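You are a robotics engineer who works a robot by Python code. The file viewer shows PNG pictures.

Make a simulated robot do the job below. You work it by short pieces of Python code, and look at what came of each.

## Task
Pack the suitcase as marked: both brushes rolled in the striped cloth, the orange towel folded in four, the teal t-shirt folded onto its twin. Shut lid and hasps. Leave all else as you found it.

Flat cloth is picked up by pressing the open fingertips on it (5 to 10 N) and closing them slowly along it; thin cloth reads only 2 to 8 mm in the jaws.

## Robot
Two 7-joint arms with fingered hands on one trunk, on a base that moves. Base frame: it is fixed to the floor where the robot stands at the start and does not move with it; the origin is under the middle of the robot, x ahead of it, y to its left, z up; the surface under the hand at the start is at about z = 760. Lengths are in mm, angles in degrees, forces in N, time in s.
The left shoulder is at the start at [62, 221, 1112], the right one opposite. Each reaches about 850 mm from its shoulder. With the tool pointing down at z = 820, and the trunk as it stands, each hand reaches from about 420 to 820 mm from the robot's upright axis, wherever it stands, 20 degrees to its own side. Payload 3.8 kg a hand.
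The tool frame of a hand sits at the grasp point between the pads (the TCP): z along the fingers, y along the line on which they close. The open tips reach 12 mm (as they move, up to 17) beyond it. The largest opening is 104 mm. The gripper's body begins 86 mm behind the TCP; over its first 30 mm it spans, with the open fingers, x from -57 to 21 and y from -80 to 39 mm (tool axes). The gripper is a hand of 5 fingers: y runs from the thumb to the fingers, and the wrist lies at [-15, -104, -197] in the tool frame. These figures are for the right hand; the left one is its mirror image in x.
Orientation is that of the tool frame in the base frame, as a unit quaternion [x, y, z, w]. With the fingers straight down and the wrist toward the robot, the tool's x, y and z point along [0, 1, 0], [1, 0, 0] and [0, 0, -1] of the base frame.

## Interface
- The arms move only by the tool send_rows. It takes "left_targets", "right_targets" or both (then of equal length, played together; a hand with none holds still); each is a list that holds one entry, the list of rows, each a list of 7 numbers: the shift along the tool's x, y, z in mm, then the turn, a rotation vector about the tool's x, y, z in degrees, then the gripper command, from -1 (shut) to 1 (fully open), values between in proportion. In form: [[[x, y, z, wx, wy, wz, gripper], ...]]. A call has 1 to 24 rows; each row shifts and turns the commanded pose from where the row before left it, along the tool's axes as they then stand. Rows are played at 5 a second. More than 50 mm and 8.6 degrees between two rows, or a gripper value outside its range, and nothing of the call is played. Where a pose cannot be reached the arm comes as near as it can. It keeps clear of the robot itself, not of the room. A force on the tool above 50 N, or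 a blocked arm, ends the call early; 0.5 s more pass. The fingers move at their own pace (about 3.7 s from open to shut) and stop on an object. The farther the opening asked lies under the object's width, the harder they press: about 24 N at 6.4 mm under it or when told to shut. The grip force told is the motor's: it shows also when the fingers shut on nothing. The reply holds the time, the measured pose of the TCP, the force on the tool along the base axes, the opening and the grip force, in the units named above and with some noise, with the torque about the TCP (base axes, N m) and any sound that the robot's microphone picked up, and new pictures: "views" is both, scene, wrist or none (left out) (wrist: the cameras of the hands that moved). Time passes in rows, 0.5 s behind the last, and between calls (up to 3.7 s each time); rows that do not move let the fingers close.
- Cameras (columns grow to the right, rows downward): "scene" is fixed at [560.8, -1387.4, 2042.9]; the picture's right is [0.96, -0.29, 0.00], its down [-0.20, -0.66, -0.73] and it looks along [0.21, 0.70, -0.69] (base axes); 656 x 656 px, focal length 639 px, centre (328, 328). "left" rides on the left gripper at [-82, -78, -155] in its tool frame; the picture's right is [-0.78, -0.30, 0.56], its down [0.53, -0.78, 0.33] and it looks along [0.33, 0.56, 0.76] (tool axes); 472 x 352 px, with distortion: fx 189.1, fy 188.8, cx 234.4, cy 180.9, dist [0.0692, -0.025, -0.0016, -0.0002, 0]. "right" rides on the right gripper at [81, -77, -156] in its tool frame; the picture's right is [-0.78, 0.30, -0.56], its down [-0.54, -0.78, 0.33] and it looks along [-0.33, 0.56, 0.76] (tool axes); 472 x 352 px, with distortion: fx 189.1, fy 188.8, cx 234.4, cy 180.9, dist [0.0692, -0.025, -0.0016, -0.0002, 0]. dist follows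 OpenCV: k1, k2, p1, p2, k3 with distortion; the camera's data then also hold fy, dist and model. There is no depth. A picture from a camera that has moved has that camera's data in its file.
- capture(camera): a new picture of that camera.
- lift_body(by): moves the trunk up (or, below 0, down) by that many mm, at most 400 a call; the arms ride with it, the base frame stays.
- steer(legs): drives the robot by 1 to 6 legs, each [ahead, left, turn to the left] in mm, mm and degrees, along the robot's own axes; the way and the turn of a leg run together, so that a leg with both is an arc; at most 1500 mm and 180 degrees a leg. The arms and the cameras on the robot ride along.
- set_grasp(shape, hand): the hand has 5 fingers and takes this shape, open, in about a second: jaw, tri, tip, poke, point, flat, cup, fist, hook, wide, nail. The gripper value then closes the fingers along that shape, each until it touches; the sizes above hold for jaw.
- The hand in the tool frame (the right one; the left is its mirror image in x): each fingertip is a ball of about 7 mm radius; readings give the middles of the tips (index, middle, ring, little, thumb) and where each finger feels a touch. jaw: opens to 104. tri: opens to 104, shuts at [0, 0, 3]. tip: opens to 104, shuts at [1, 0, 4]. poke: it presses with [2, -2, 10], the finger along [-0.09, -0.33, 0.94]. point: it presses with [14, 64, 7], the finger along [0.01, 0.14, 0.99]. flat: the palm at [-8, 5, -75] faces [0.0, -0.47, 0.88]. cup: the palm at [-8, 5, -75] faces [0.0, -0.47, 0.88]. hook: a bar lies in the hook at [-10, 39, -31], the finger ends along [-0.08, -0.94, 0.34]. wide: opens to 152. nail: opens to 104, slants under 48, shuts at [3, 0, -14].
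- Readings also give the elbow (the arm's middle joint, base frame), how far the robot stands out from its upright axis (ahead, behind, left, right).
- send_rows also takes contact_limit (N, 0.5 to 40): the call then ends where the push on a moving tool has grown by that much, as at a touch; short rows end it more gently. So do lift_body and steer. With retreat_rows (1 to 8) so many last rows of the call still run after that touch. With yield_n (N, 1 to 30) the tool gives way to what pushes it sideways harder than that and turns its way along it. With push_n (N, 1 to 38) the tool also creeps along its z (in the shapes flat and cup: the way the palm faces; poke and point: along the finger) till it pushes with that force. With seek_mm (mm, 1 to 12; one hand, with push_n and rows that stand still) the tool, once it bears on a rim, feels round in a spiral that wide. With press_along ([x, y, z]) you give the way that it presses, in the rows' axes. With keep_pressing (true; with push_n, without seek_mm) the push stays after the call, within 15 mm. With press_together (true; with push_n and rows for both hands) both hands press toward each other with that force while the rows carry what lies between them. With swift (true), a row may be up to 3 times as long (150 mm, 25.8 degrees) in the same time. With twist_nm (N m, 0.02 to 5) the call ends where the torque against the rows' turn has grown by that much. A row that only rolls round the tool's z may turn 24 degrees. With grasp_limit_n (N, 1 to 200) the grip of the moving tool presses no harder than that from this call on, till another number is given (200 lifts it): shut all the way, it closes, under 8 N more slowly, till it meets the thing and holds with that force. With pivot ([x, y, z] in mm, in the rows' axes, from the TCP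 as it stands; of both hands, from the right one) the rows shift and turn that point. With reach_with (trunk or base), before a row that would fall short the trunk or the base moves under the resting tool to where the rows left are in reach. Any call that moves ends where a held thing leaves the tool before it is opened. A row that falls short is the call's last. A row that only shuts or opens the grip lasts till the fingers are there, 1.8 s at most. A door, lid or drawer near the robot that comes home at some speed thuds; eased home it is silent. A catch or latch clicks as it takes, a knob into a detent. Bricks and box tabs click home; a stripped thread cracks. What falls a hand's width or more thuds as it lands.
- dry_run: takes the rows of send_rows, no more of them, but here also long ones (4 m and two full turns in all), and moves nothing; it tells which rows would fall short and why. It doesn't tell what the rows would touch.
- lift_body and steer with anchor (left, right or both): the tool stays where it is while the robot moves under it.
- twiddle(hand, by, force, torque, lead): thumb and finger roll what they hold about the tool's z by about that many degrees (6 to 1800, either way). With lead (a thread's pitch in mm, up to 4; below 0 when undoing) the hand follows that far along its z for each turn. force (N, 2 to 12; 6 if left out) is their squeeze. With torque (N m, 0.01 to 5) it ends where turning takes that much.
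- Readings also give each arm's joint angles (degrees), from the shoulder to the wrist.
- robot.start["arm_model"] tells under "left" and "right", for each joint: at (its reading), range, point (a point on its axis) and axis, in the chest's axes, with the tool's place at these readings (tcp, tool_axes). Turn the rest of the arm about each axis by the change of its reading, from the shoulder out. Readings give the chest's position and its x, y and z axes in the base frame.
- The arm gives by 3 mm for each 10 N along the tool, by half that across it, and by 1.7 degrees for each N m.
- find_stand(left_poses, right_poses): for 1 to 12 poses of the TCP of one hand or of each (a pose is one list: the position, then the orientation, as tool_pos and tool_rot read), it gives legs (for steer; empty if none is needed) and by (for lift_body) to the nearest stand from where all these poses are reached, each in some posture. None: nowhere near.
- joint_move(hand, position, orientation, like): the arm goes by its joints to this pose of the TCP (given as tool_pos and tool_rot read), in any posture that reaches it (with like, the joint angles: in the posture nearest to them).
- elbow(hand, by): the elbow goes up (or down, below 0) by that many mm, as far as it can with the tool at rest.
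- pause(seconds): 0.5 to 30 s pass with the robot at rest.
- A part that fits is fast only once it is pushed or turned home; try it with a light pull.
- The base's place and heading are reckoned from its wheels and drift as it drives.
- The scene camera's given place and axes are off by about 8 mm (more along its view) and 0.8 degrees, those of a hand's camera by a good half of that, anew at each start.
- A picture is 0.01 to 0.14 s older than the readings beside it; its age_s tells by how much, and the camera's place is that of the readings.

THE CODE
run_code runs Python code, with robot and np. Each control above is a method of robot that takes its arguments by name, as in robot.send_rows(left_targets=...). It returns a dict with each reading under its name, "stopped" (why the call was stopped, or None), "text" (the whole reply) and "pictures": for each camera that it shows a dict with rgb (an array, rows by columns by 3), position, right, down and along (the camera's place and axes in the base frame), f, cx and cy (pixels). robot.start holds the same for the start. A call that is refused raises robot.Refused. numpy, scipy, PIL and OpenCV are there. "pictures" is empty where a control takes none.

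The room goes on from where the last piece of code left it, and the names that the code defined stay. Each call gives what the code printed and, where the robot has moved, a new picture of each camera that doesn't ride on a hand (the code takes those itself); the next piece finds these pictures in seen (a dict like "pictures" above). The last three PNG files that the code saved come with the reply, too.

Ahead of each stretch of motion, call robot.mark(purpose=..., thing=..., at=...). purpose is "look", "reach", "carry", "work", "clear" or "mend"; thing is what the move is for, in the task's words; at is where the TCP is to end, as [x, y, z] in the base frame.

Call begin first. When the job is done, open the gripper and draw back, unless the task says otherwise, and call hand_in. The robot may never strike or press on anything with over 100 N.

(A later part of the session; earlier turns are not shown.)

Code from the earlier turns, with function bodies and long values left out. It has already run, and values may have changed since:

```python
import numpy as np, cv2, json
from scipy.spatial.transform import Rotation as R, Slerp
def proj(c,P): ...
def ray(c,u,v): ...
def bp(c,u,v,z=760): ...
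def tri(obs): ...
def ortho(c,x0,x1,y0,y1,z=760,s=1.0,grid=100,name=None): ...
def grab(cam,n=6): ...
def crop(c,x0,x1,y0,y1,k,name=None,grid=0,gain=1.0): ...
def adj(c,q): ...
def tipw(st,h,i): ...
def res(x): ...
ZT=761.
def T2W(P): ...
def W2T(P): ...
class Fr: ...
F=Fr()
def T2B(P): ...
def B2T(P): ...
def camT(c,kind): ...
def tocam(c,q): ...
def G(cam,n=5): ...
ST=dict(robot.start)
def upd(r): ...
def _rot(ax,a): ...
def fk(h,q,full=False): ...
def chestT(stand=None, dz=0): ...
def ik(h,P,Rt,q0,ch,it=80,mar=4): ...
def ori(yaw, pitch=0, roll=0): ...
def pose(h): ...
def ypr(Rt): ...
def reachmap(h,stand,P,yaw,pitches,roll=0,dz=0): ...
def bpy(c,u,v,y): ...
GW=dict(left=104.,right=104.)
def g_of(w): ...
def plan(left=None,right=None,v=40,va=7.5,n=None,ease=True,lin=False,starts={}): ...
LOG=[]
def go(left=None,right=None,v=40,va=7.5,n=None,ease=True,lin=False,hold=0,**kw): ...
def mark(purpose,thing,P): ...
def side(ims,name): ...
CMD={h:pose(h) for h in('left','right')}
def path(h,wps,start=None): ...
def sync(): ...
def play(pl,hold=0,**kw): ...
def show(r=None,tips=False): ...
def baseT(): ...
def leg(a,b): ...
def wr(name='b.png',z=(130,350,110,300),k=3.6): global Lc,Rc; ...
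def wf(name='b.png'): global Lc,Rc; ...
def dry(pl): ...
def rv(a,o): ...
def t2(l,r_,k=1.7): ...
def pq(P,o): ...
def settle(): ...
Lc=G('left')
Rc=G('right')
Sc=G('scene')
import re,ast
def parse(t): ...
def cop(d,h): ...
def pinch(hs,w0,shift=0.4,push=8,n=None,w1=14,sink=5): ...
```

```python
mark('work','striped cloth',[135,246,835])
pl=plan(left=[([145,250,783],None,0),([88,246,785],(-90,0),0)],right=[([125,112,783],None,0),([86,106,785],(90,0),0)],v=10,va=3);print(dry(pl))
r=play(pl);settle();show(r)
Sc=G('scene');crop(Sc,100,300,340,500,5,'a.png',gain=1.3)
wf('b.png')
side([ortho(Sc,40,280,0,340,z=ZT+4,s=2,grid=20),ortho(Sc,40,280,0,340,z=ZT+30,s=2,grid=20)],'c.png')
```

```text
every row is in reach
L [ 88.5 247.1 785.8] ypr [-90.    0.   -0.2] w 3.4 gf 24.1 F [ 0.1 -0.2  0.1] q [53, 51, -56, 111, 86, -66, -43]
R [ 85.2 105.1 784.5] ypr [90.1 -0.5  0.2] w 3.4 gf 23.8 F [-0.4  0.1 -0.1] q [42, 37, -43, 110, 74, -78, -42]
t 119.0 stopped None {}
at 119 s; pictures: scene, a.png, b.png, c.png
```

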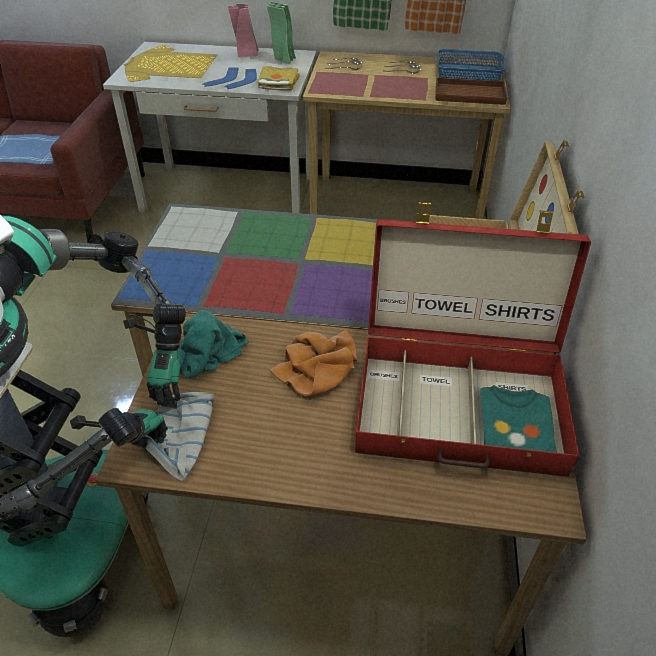

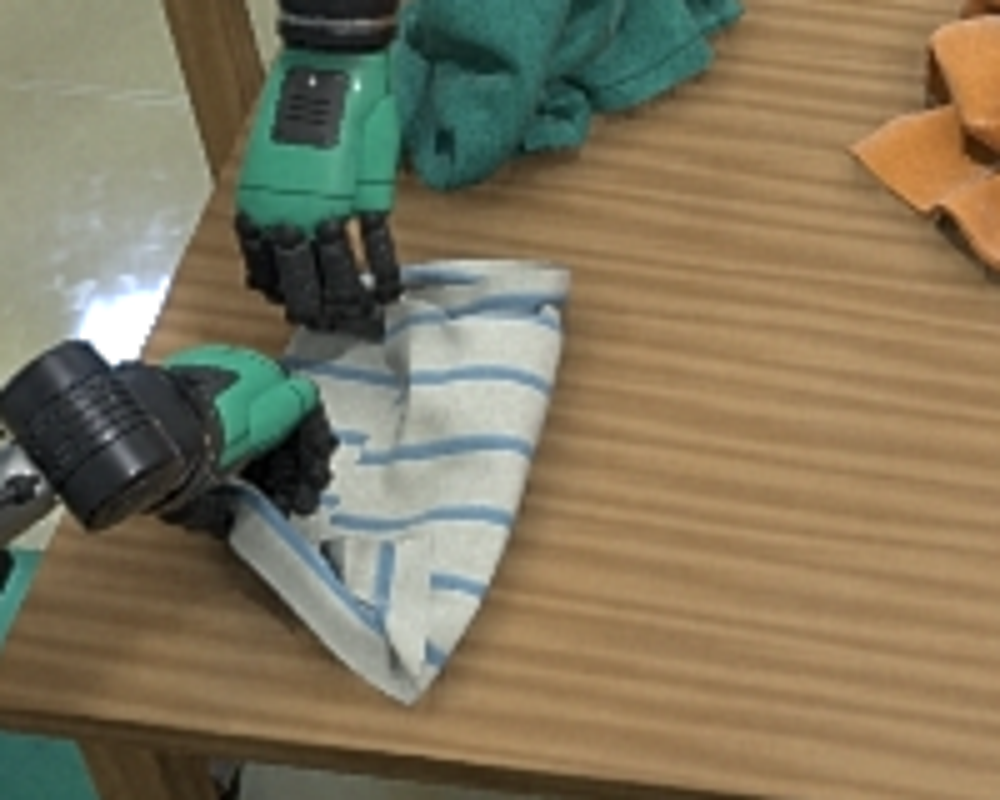

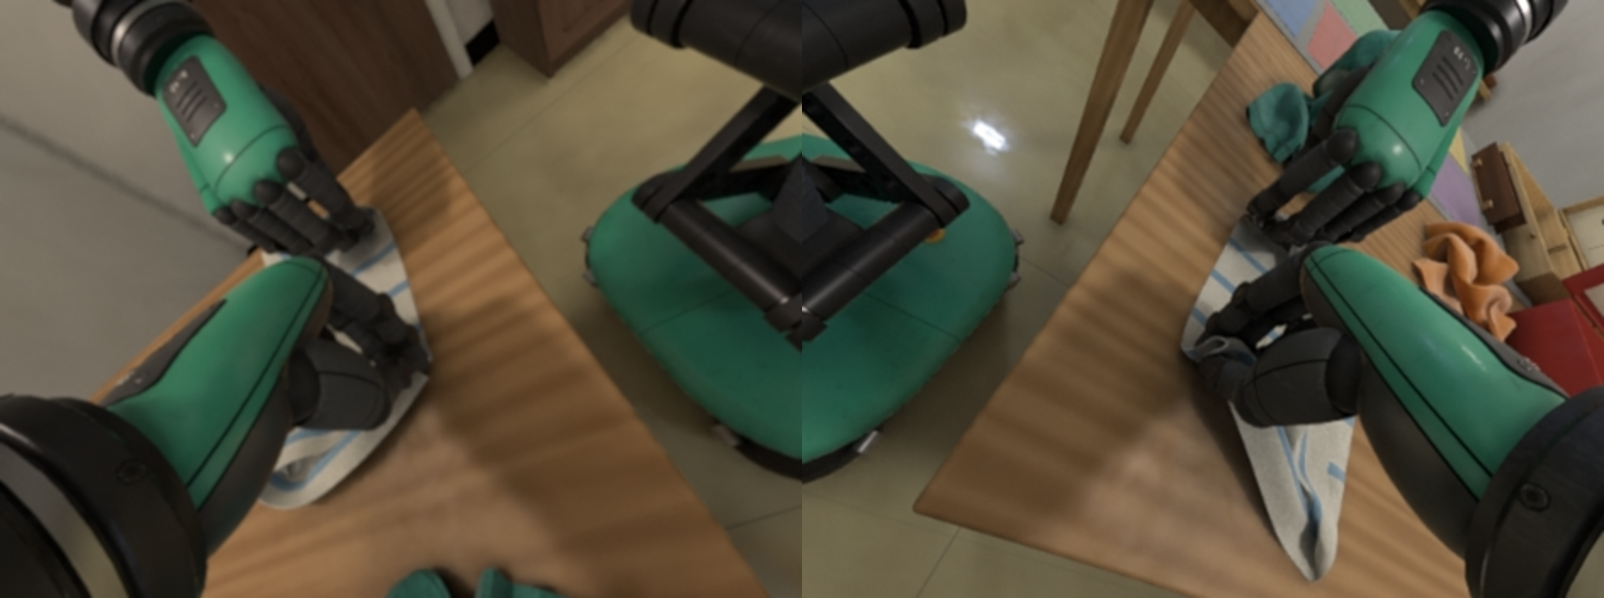

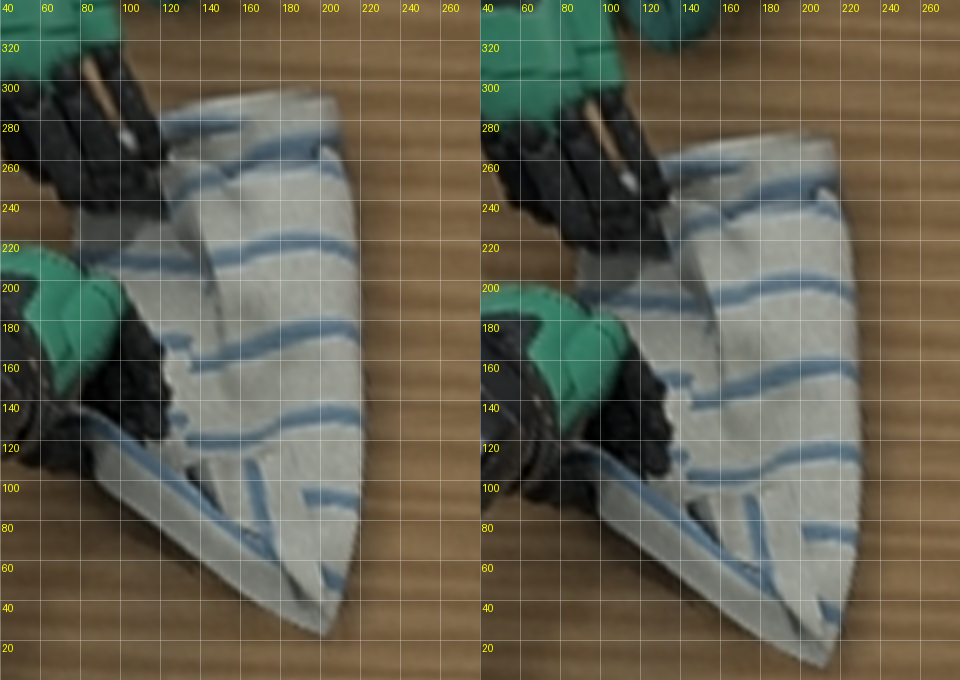

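```python
mark('work','striped cloth',[214,246,813])
L_=(-90,0);R_=(90,0)
pl=plan(left=[([103,247,815],rv(6,L_),0),([130,247,833],rv(14,L_),0),([165,247,838],rv(22,L_),0),([198,247,828],rv(30,L_),0),([214,247,814],rv(33,L_),0)],
        right=[([103,104,815],rv(6,R_),0),([130,103,833],rv(14,R_),0),([165,102,836],rv(22,R_),0),([200,101,823],rv(30,R_),0),([218,100,806],rv(33,R_),0)],v=11,va=4);print(dry(pl))
r=play(pl);settle();show(r)
Sc=G('scene');crop(Sc,100,300,340,500,5,'a.png',gain=1.3)
wf('b.png')
```

```text
right hand would fall short: row 15, 16 (row 15: the arm is stretched; short by 7.0 mm and 1.0 degrees; the last pose is in reach with the trunk moved by -150.0 mm; with reach_with the robot looks for a place from which the rows are in reach)
!! off by left [-3.4  1.   3.6]
!! off by right [-9.8  0.7  8.8]
L [210.6 248.  817.6] ypr [-89.9  -0.2 -32.2] w 3.4 gf 23.6 F [ 0.7 -0.6  0.2] q [81, 9, -59, 24, 102, -102, -64]
R [208.2 100.7 814.8] ypr [89.8 -0.5 31.6] w 3.4 gf 23.9 F [-0.2  0.1 -0.1] q [82, 0, -46, 16, 86, -102, -66]
t 122.5 stopped None {'right hand out of reach, approached as far as the arm can': 'row 15 (row 15: the arm is stretched; short by 7.0 mm and 1.0 degrees)'}
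at 122 s; pictures: scene, a.png, b.png
```

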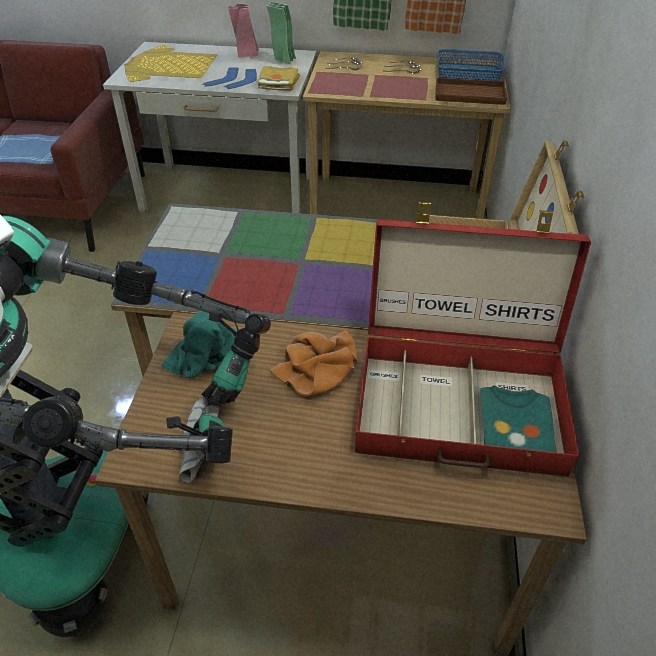

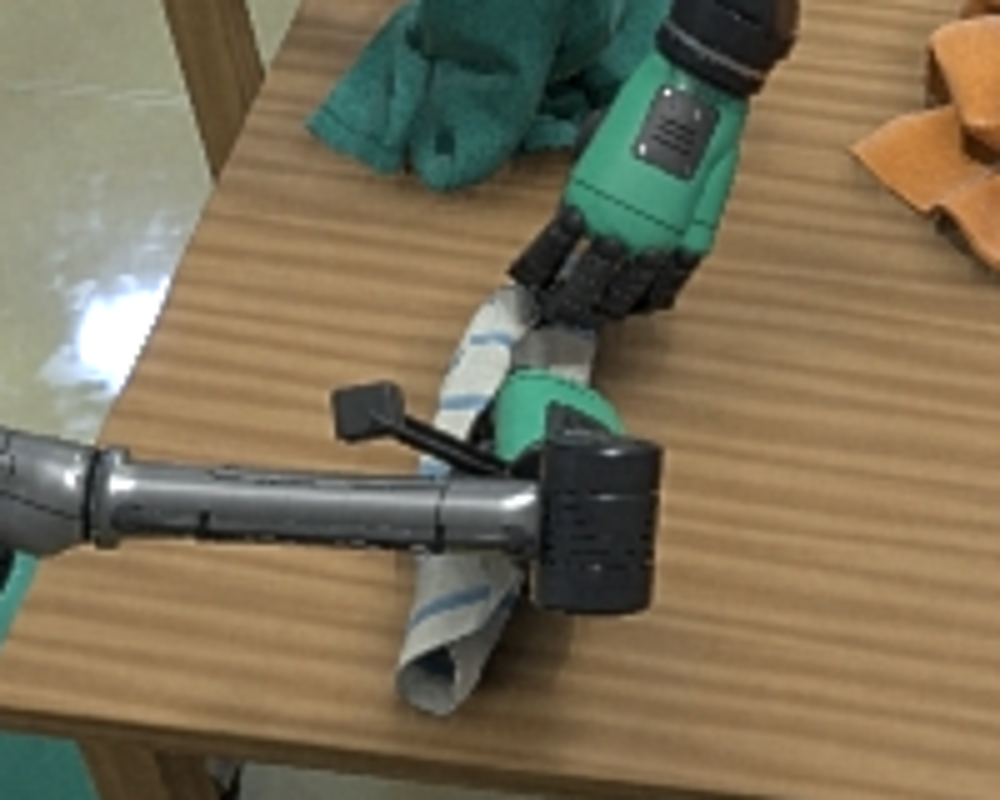

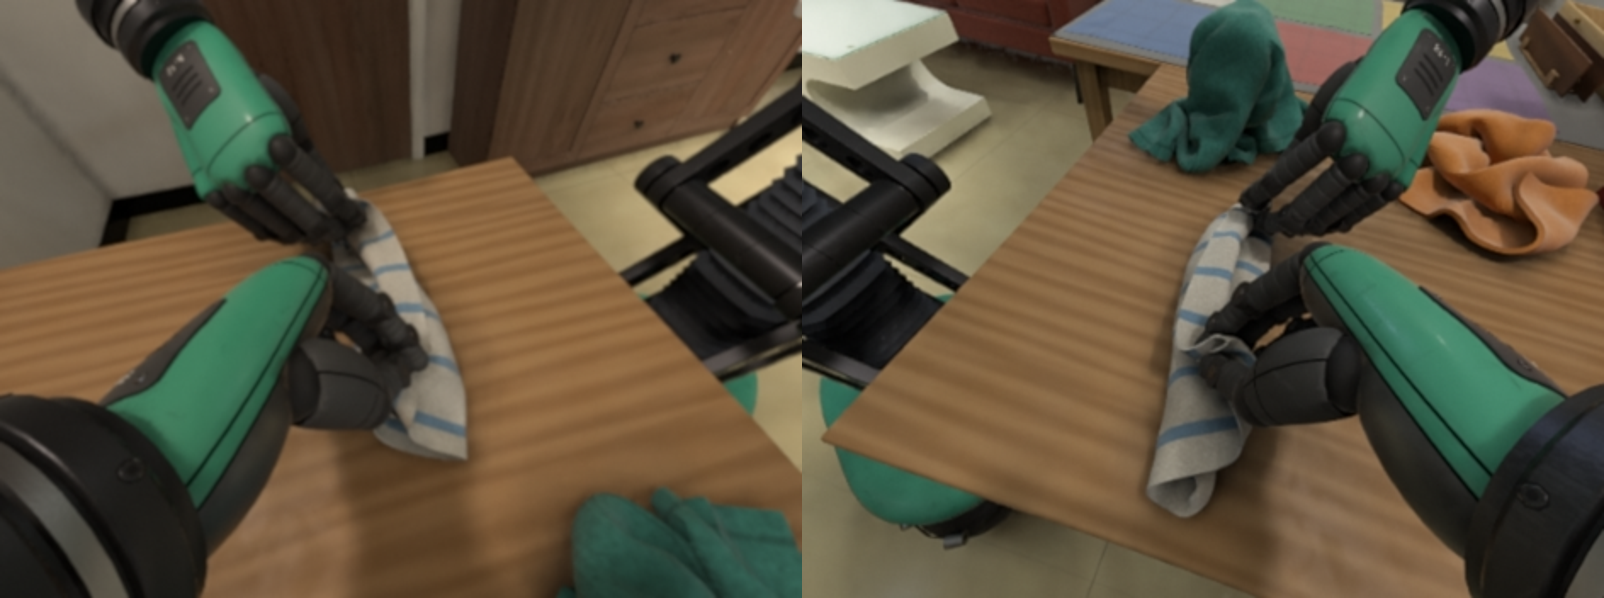

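```python
print(CMD)
side([crop(Lc,170,300,90,290,6,gain=1.5,grid=20),crop(Rc,180,310,100,310,6,gain=1.5,grid=20)],'a.png')
side([ortho(Lc,120,300,0,330,z=790,s=2.5,grid=20),ortho(Rc,120,300,0,330,z=790,s=2.5,grid=20),ortho(Sc,120,300,0,330,z=790,s=2.5,grid=20)],'b.png')
```

```text
{'left': (array([210.6, 248. , 817.6]), Rotation.from_matrix(array([[ 0.8,  0. , -0.5],
                            [ 0. , -1. ,  0. ],
                            [-0.5, -0. , -0.8]]))), 'right': (array([208.2, 100.7, 814.8]), Rotation.from_matrix(array([[-0.8,  0. , -0.5],
                            [ 0. ,  1. ,  0. ],
                            [ 0.5, -0. , -0.8]])))}
at 122 s; pictures: a.png, b.png
```

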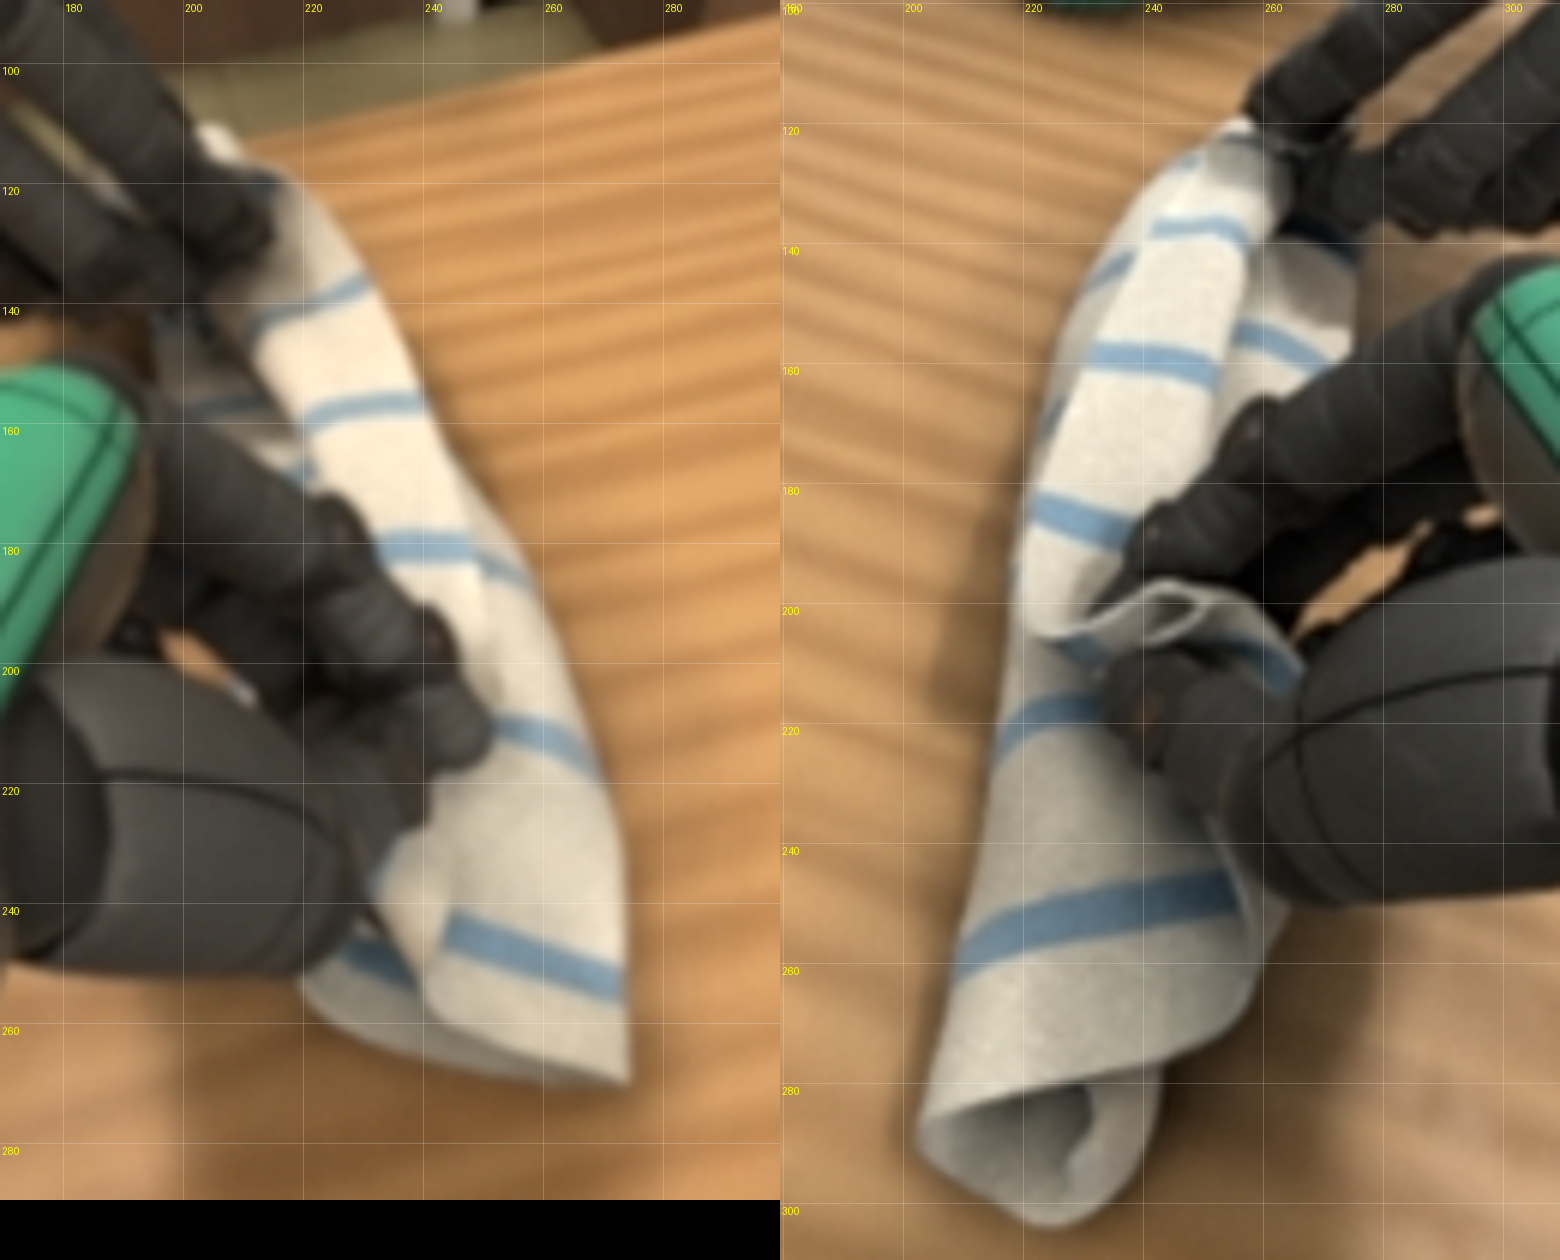

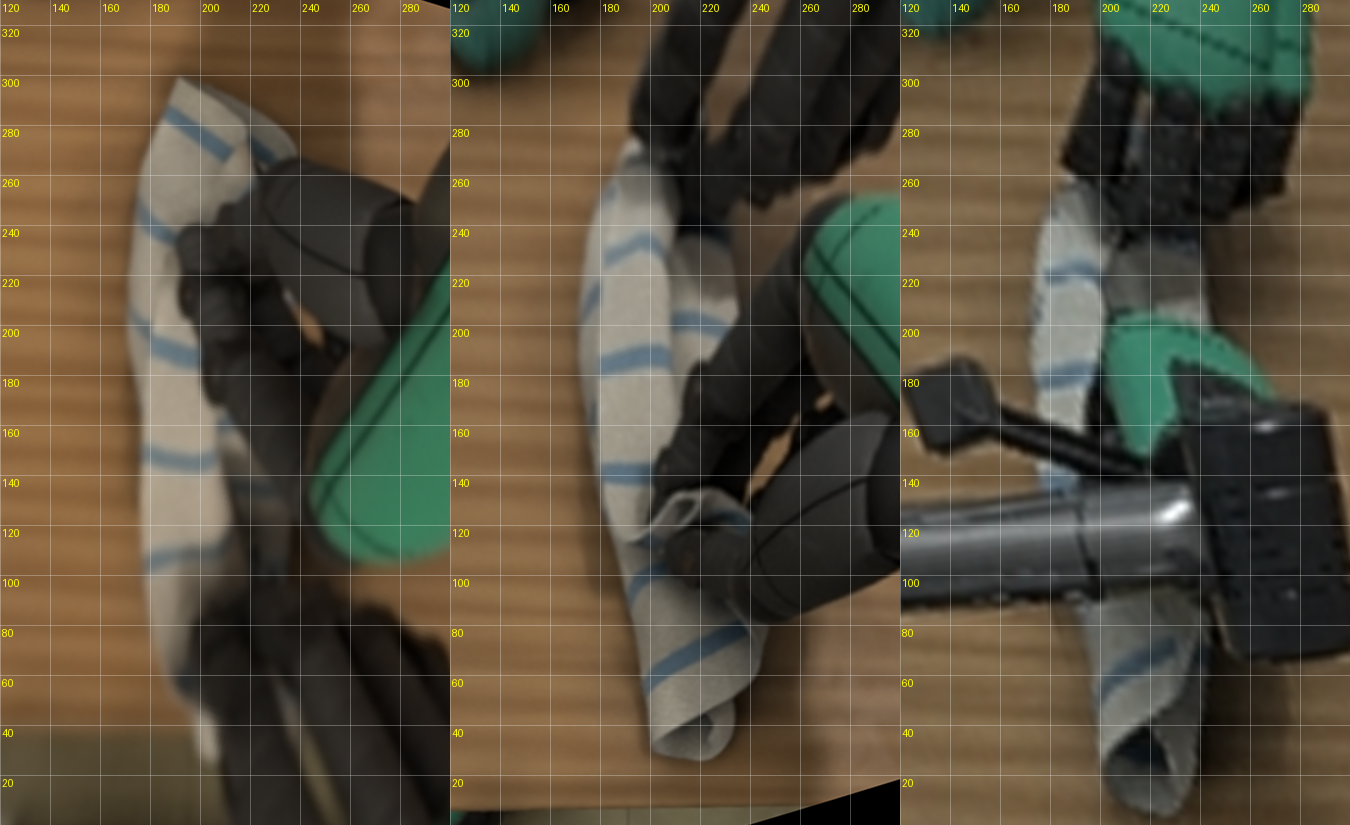

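```python
def getcmd(verbose=True):
    # commanded poses, from where a dry run of long probe rows puts the fingertips
    def probe(row):
        t=robot.dry_run(left_targets=[[row+[g_of(GW['left'])]]],right_targets=[[row+[g_of(GW['right'])]]])['text'];o={}
        for h in('left','right'):
            l=[x for x in t.split('\n') if x.startswith(h+' fingertips')][0];o[h]=np.array(ast.literal_eval(l.split('): ')[1]))
        return o
    a=probe([0.]*6);bx=probe([900.,0,0,0,0,0]);bz=probe([0,0,-900.,0,0,0])
    for h in('left','right'):
        ex=(bx[h]-a[h]).mean(0);ez=-(bz[h]-a[h]).mean(0);ex/=np.linalg.norm(ex);ez/=np.linalg.norm(ez)
        Rb=R.from_matrix(np.array([ex,np.cross(ez,ex),ez]).T)
        Pb=(a[h]-Rb.apply(ST[h+'_fingertips'])).mean(0)
        new=(B2T(Pb),F.R.inv()*Rb)
        if verbose: print(h,'cmd',new[0],ypr(new[1]),'tracked',CMD[h][0],'meas',pose(h)[0])
        CMD[h]=new
getcmd()
```

```text
left cmd [210.9 247.5 818. ] [-89.9  -0.3 -32.4] tracked [210.6 248.  817.6] meas [210.6 248.  817.6]
right cmd [207.5 100.1 815.2] [89.8 -0.5 31.8] tracked [208.2 100.7 814.8] meas [208.2 100.7 814.8]
at 122 s; pictures: scene
```

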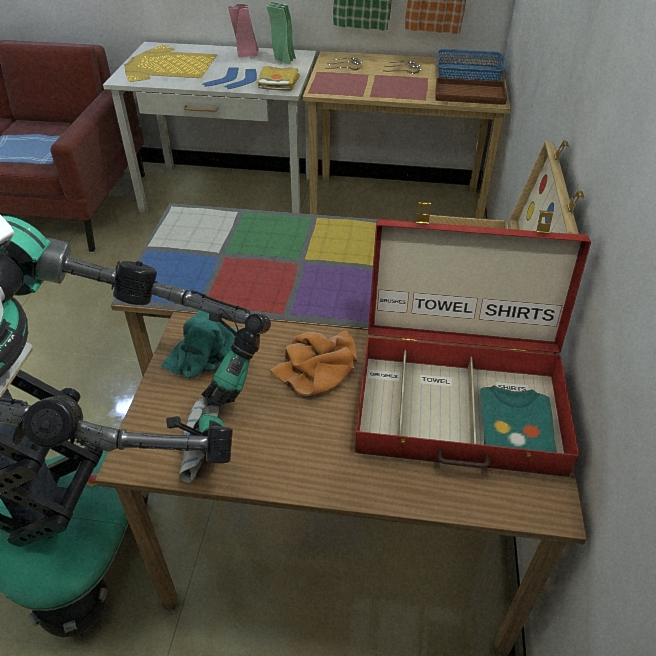

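```python
mark('work','striped cloth',[262,250,806])
pl1=plan(left=[([222,248,812],rv(22,L_),0)],right=[([221,101,804],rv(22,R_),0)],v=6,va=4)
print(dry(pl1));r=play(pl1);show(r)
pl=plan(left=[([230,251,811],rv(18,L_),22),([250,254,809],rv(10,L_),32),([275,256,812],rv(0,L_),36)],right=[([229,98,803],rv(18,R_),22),([249,95,800],rv(10,R_),32),([274,92,803],rv(0,R_),36)],n=12,ease=False)
t=dry(pl);print(t)
if 'short' not in t:
    r=play(pl);show(r)
    mark('clear','striped cloth',[280,262,850])
    r=go(left=[([280,262,850],(-80,0),40)],right=[([278,80,845],(80,0),40)],v=20);show(r)
Sc=G('scene');crop(Sc,100,300,340,500,5,'a.png',gain=1.3)
wf('b.png')
```

```text
every row is in reach
L [222.4 248.5 811.5] ypr [-90.2   0.1 -22. ] w 3.4 gf 24.2 F [ 0.2 -0.7  0.2] q [76, 18, -58, 43, 100, -93, -62]
R [221.8 100.9 803.8] ypr [90.   0.1 21.9] w 3.4 gf 24.4 F [-0.3  0.2  0. ] q [74, 8, -45, 38, 85, -96, -62]
t 123.6 stopped None {}
every row is in reach
L [275.1 256.8 811.2] ypr [-90.   -0.2  -0.2] w 35.0 gf 0.1 F [0.1 0.  0. ] q [75, 25, -59, 57, 94, -78, -67]
R [274.8  92.1 802.7] ypr [89.7  0.1  0.2] w 32.9 gf 0.0 F [-0.2  0.4 -0.3] q [70, 16, -47, 52, 81, -81, -68]
t 126.5 stopped None {}
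L [280.3 262.4 849.9] ypr [-79.8  -0.1   0.2] w 39.1 gf 0.0 F [-0.1 -0.   0.1] q [76, 29, -57, 65, 91, -75, -53]
R [278.8  79.9 844.7] ypr [80.2  0.1  0.1] w 37.8 gf 0.2 F [-0.1  0.4 -0.2] q [70, 20, -45, 63, 79, -81, -54]
t 127.7 stopped None {}
at 128 s; pictures: scene, a.png, b.png
```

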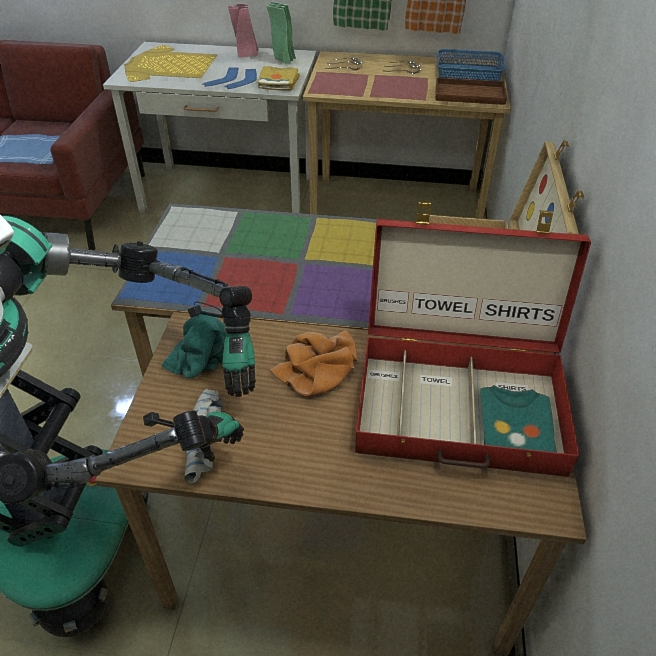

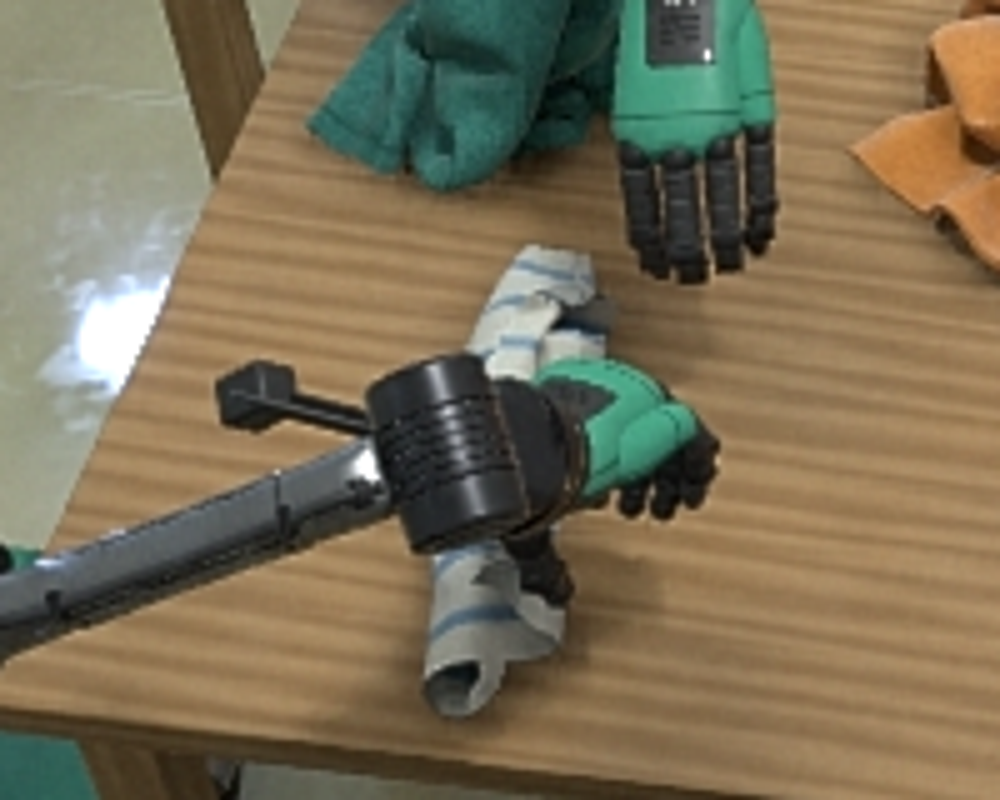

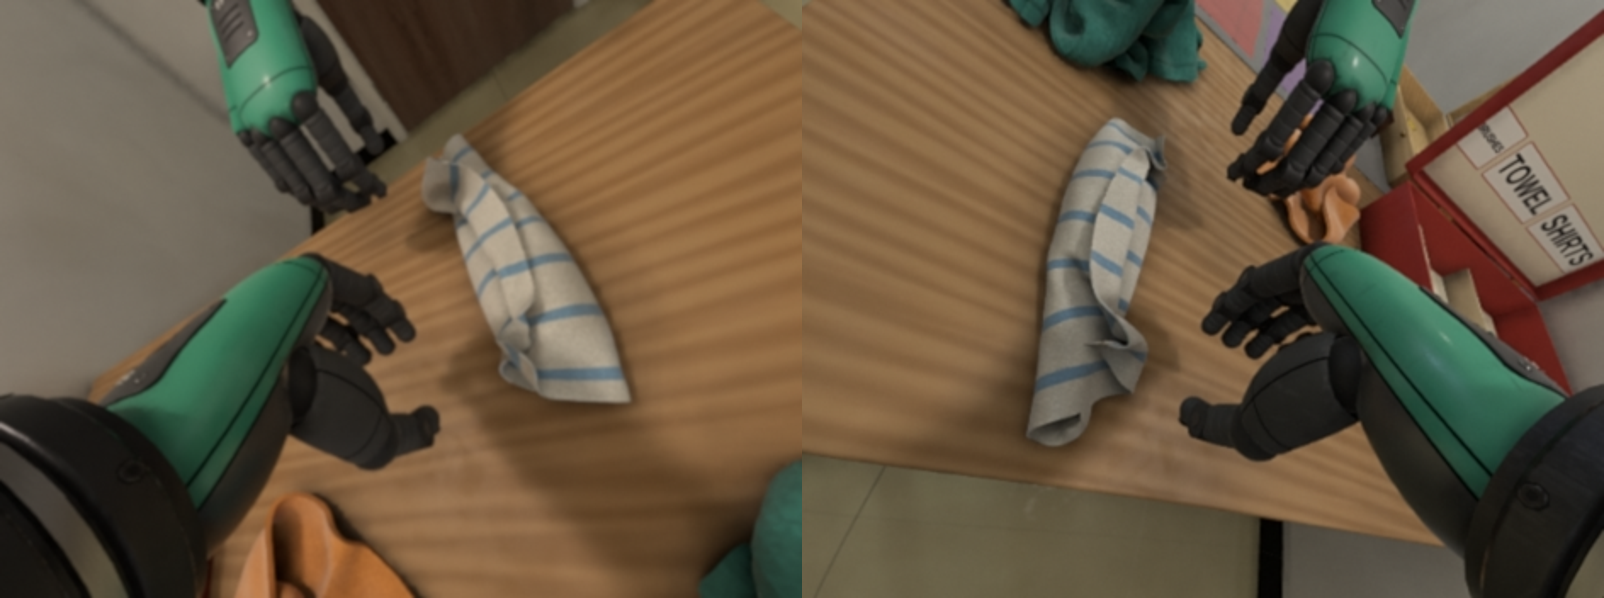

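```python
side([crop(Lc,235,385,65,255,5.2,gain=1.4,grid=20),crop(Rc,105,255,60,275,4.8,gain=1.4,grid=20)],'a.png')
side([ortho(Lc,120,300,0,330,z=790,s=2.8,grid=20),ortho(Rc,120,300,0,330,z=790,s=2.8,grid=20),ortho(Sc,120,300,0,330,z=790,s=2.8,grid=20)],'b.png')
```

```text
at 128 s; pictures: a.png, b.png
```

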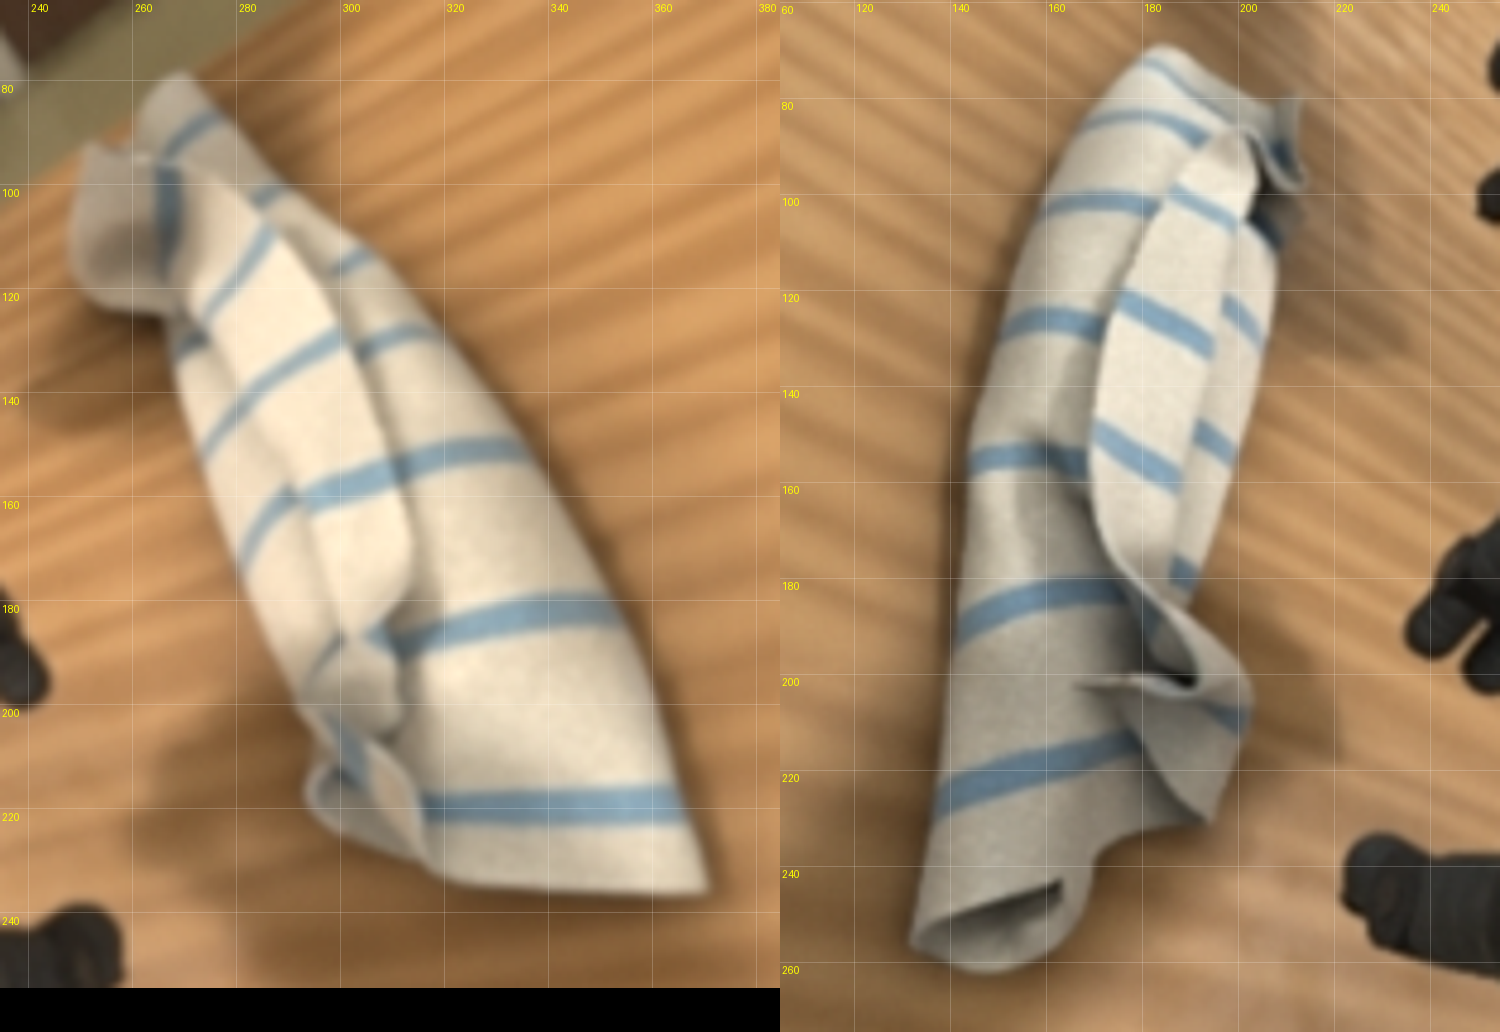

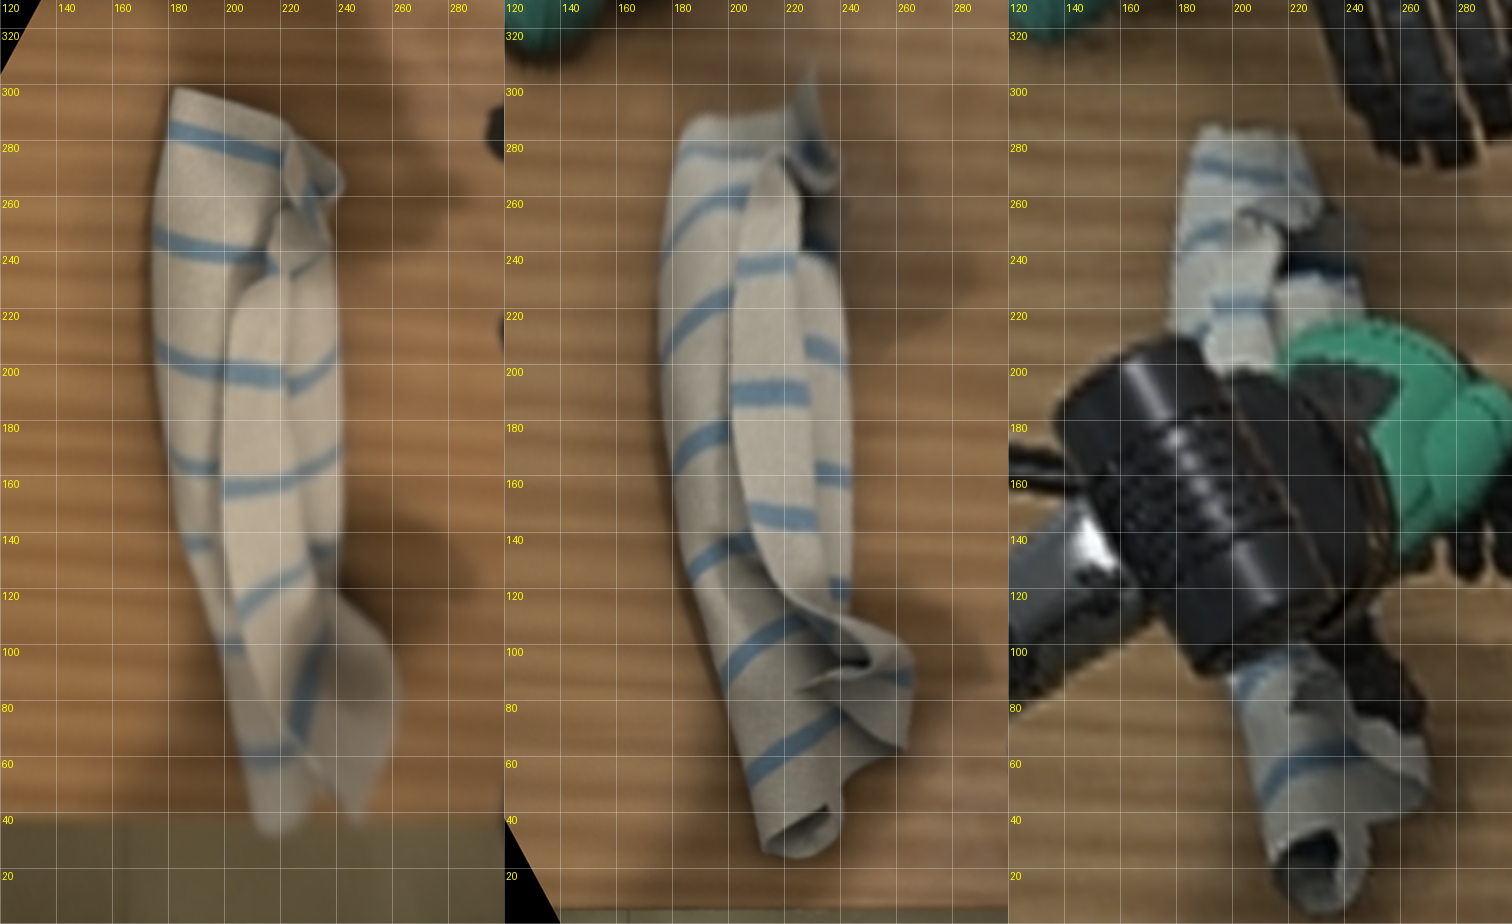

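```python
def tl(l,r_): return tri([(Lc,235+l[0]/5.2-.5,65+l[1]/5.2-.5),(Rc,105+(r_[0]-780)/4.8-.5,60+r_[1]/4.8-.5)])
print('cuff edge s5',tl((399,470),(1122,297)));print('cuff edge s4',tl((340,333),(1095,430)))
print('hairpin s5',tl((305,503),(1213,350)));print('hairpin s4',tl((248,400),(1180,483)))
print('under s5 near',tl((525,449),(1003,335)));print('under s4 near',tl((433,333),(968,466)));print('under s4 mid',tl((360,350),(1088,465)))
print('far s5',tl((243,570),(1260,338)));print('far s4',tl((202,457),(1234,460)))
print('back near corner',tl((710,890),(1160,45)))
```

```text
cuff edge s5 (array([200.9, 194.5, 784.4]), [1.2271012269606578, 1.2271012269606663])
cuff edge s4 (array([203.9, 150.4, 785.4]), [4.284795529028517, 4.284795529028486])
hairpin s5 (array([225.8, 192.4, 785.6]), [3.8518024708968794, 3.851802470896775])
hairpin s4 (array([230.9, 150.7, 778.7]), [3.2043526070375816, 3.204352607037573])
under s5 near (array([176.4, 186.5, 754.1]), [3.135754680037845, 3.1357546800378397])
under s4 near (array([182.8, 142.4, 755.1]), [2.857126399516699, 2.8571263995167815])
under s4 mid (array([204.3, 148. , 772.1]), [6.851684776148926, 6.8516847761488995])
far s5 (array([241.2, 204.2, 787.3]), [0.1467094007365664, 0.14670940073648855])
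far s4 (array([244.7, 163.6, 781.9]), [1.1022519082594606, 1.1022519082594577])
back near corner (array([183.4, 297.7, 780.6]), [1.5542041191861629, 1.5542041191861344])
at 128 s; pictures: none, as the robot has not moved
```

```python
mark('mend','striped cloth',[188,180,812])
pl=plan(left=[([230,215,850],rv(-10,L_),56),([187,180,828],rv(-20,L_),56)],right=[([270,20,850],(65,0),40),([262,-30,850],(55,0),40)],v=22);t=dry(pl);print(t)
r=play(pl)
r=go(left=[([187,180,790],None,56)],v=3,contact_limit=0.8);show(r);getcmd()
Sc=G('scene');crop(Sc,130,290,350,500,5.5,'a.png',gain=1.3)
wf('b.png')
```

```text
every row is in reach
L [186.9 179.7 804.6] ypr [-90.2  -0.1  19.9] w 55.5 gf 0.0 F [-0.7  0.2  0.6] q [63, 39, -64, 102, 70, -56, -43]
R [262.8 -29.7 849.2] ypr [55.2  0.2 -0. ] w 37.8 gf 0.0 F [-0.4  0.2 -0.3] q [59, 39, -38, 83, 74, -74, -32]
t 132.2 stopped stopped in row 11 (left hand): the force on the tool changed by as much as was asked; the commanded pose now lies on the row's line, as far along as the tool got {}
left cmd [186.9 180.2 805.2] [-90.  -0.  20.] tracked [186.9 179.7 804.6] meas [186.9 179.7 804.6]
right cmd [262.2 -29.5 849.7] [55.2  0.2 -0.1] tracked [262. -30. 850.] meas [262.8 -29.7 849.2]
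at 133 s; pictures: scene, a.png, b.png
```

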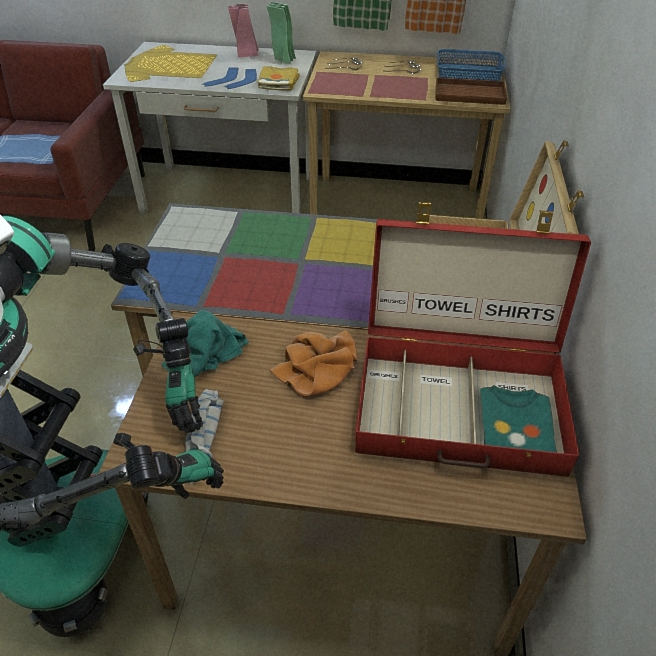

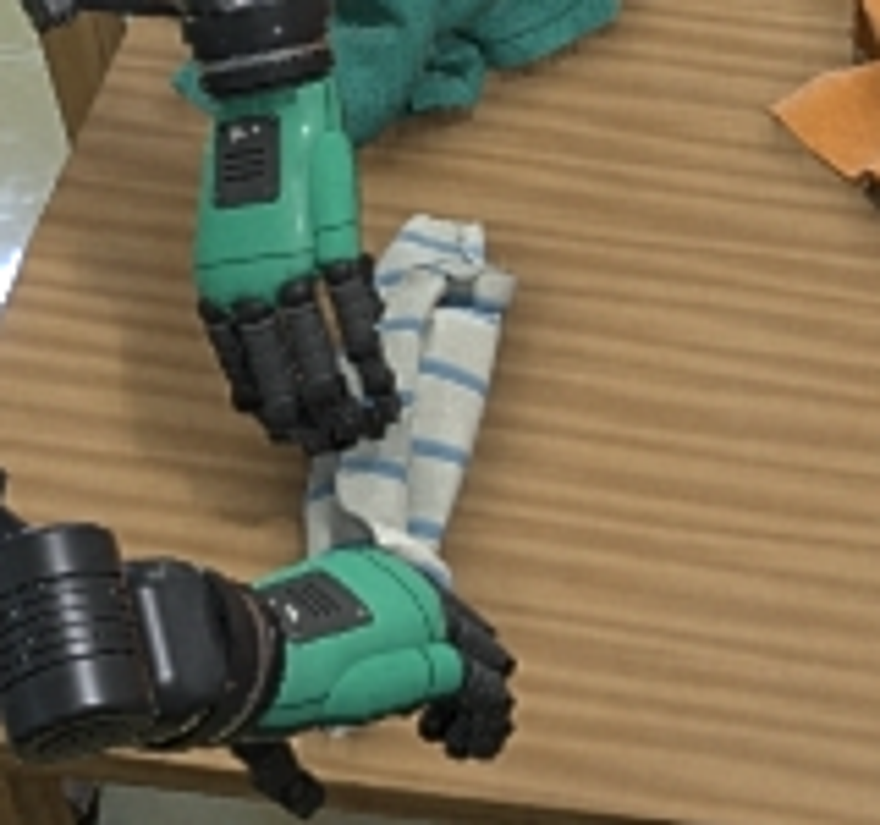

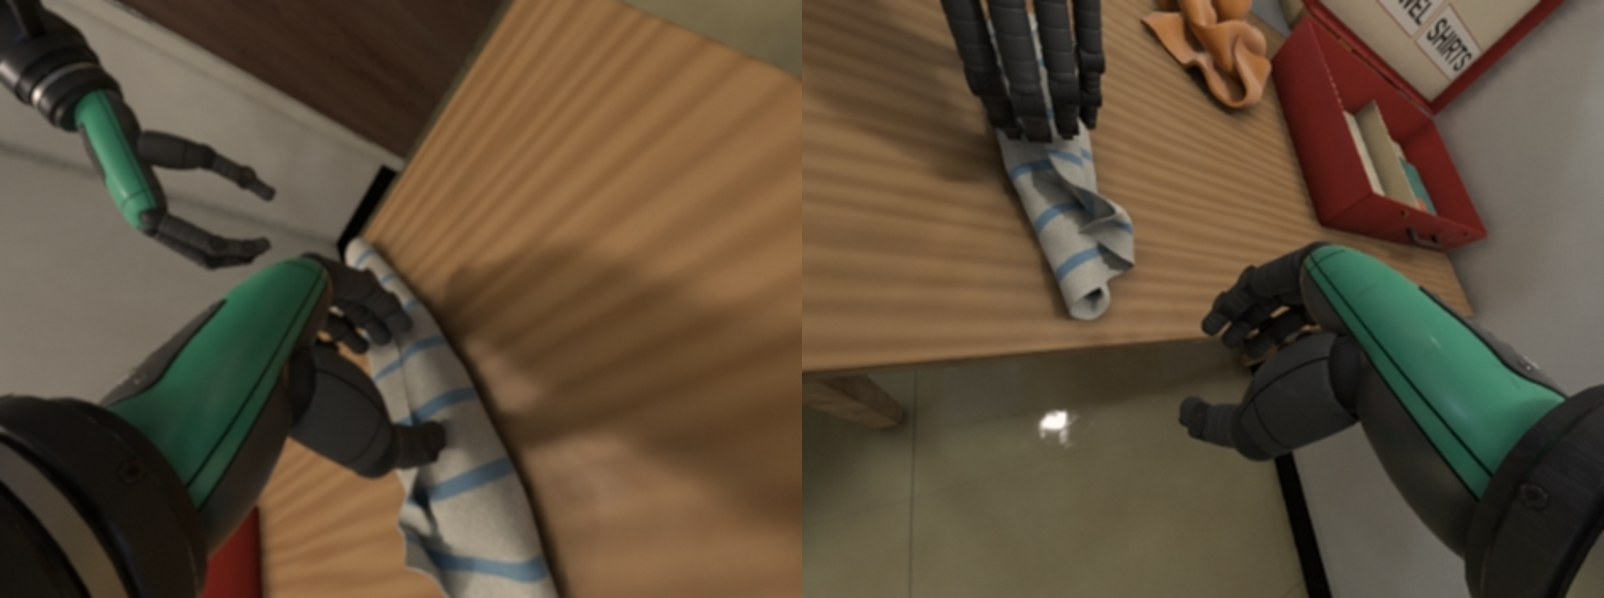

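```python
mark('work','striped cloth',[262,180,798])
o=rv(-20,(-90,-3))
pl=plan(left=[([196,180,806],o,56),([228,180,806],o,56),([250,180,800],o,56),([264,180,792],o,56)],v=7);print(dry(pl))
r=play(pl);show(r)
Sc=G('scene');crop(Sc,130,290,350,500,5.5,'a.png',gain=1.3)
wf('b.png')
```

```text
every row is in reach
L [264.1 179.9 793.5] ypr [-90.2  -3.4  19.9] w 55.5 gf 0.0 F [0.6 0.5 4.8] q [68, 28, -64, 81, 73, -58, -53]
R [262.4 -29.7 849.5] ypr [55.2  0.3  0. ] w 37.8 gf 0.2 F [-0.3  0.1  0. ] q [59, 39, -38, 83, 74, -74, -32]
t 135.6 stopped None {}
at 138 s; pictures: scene, a.png, b.png
```

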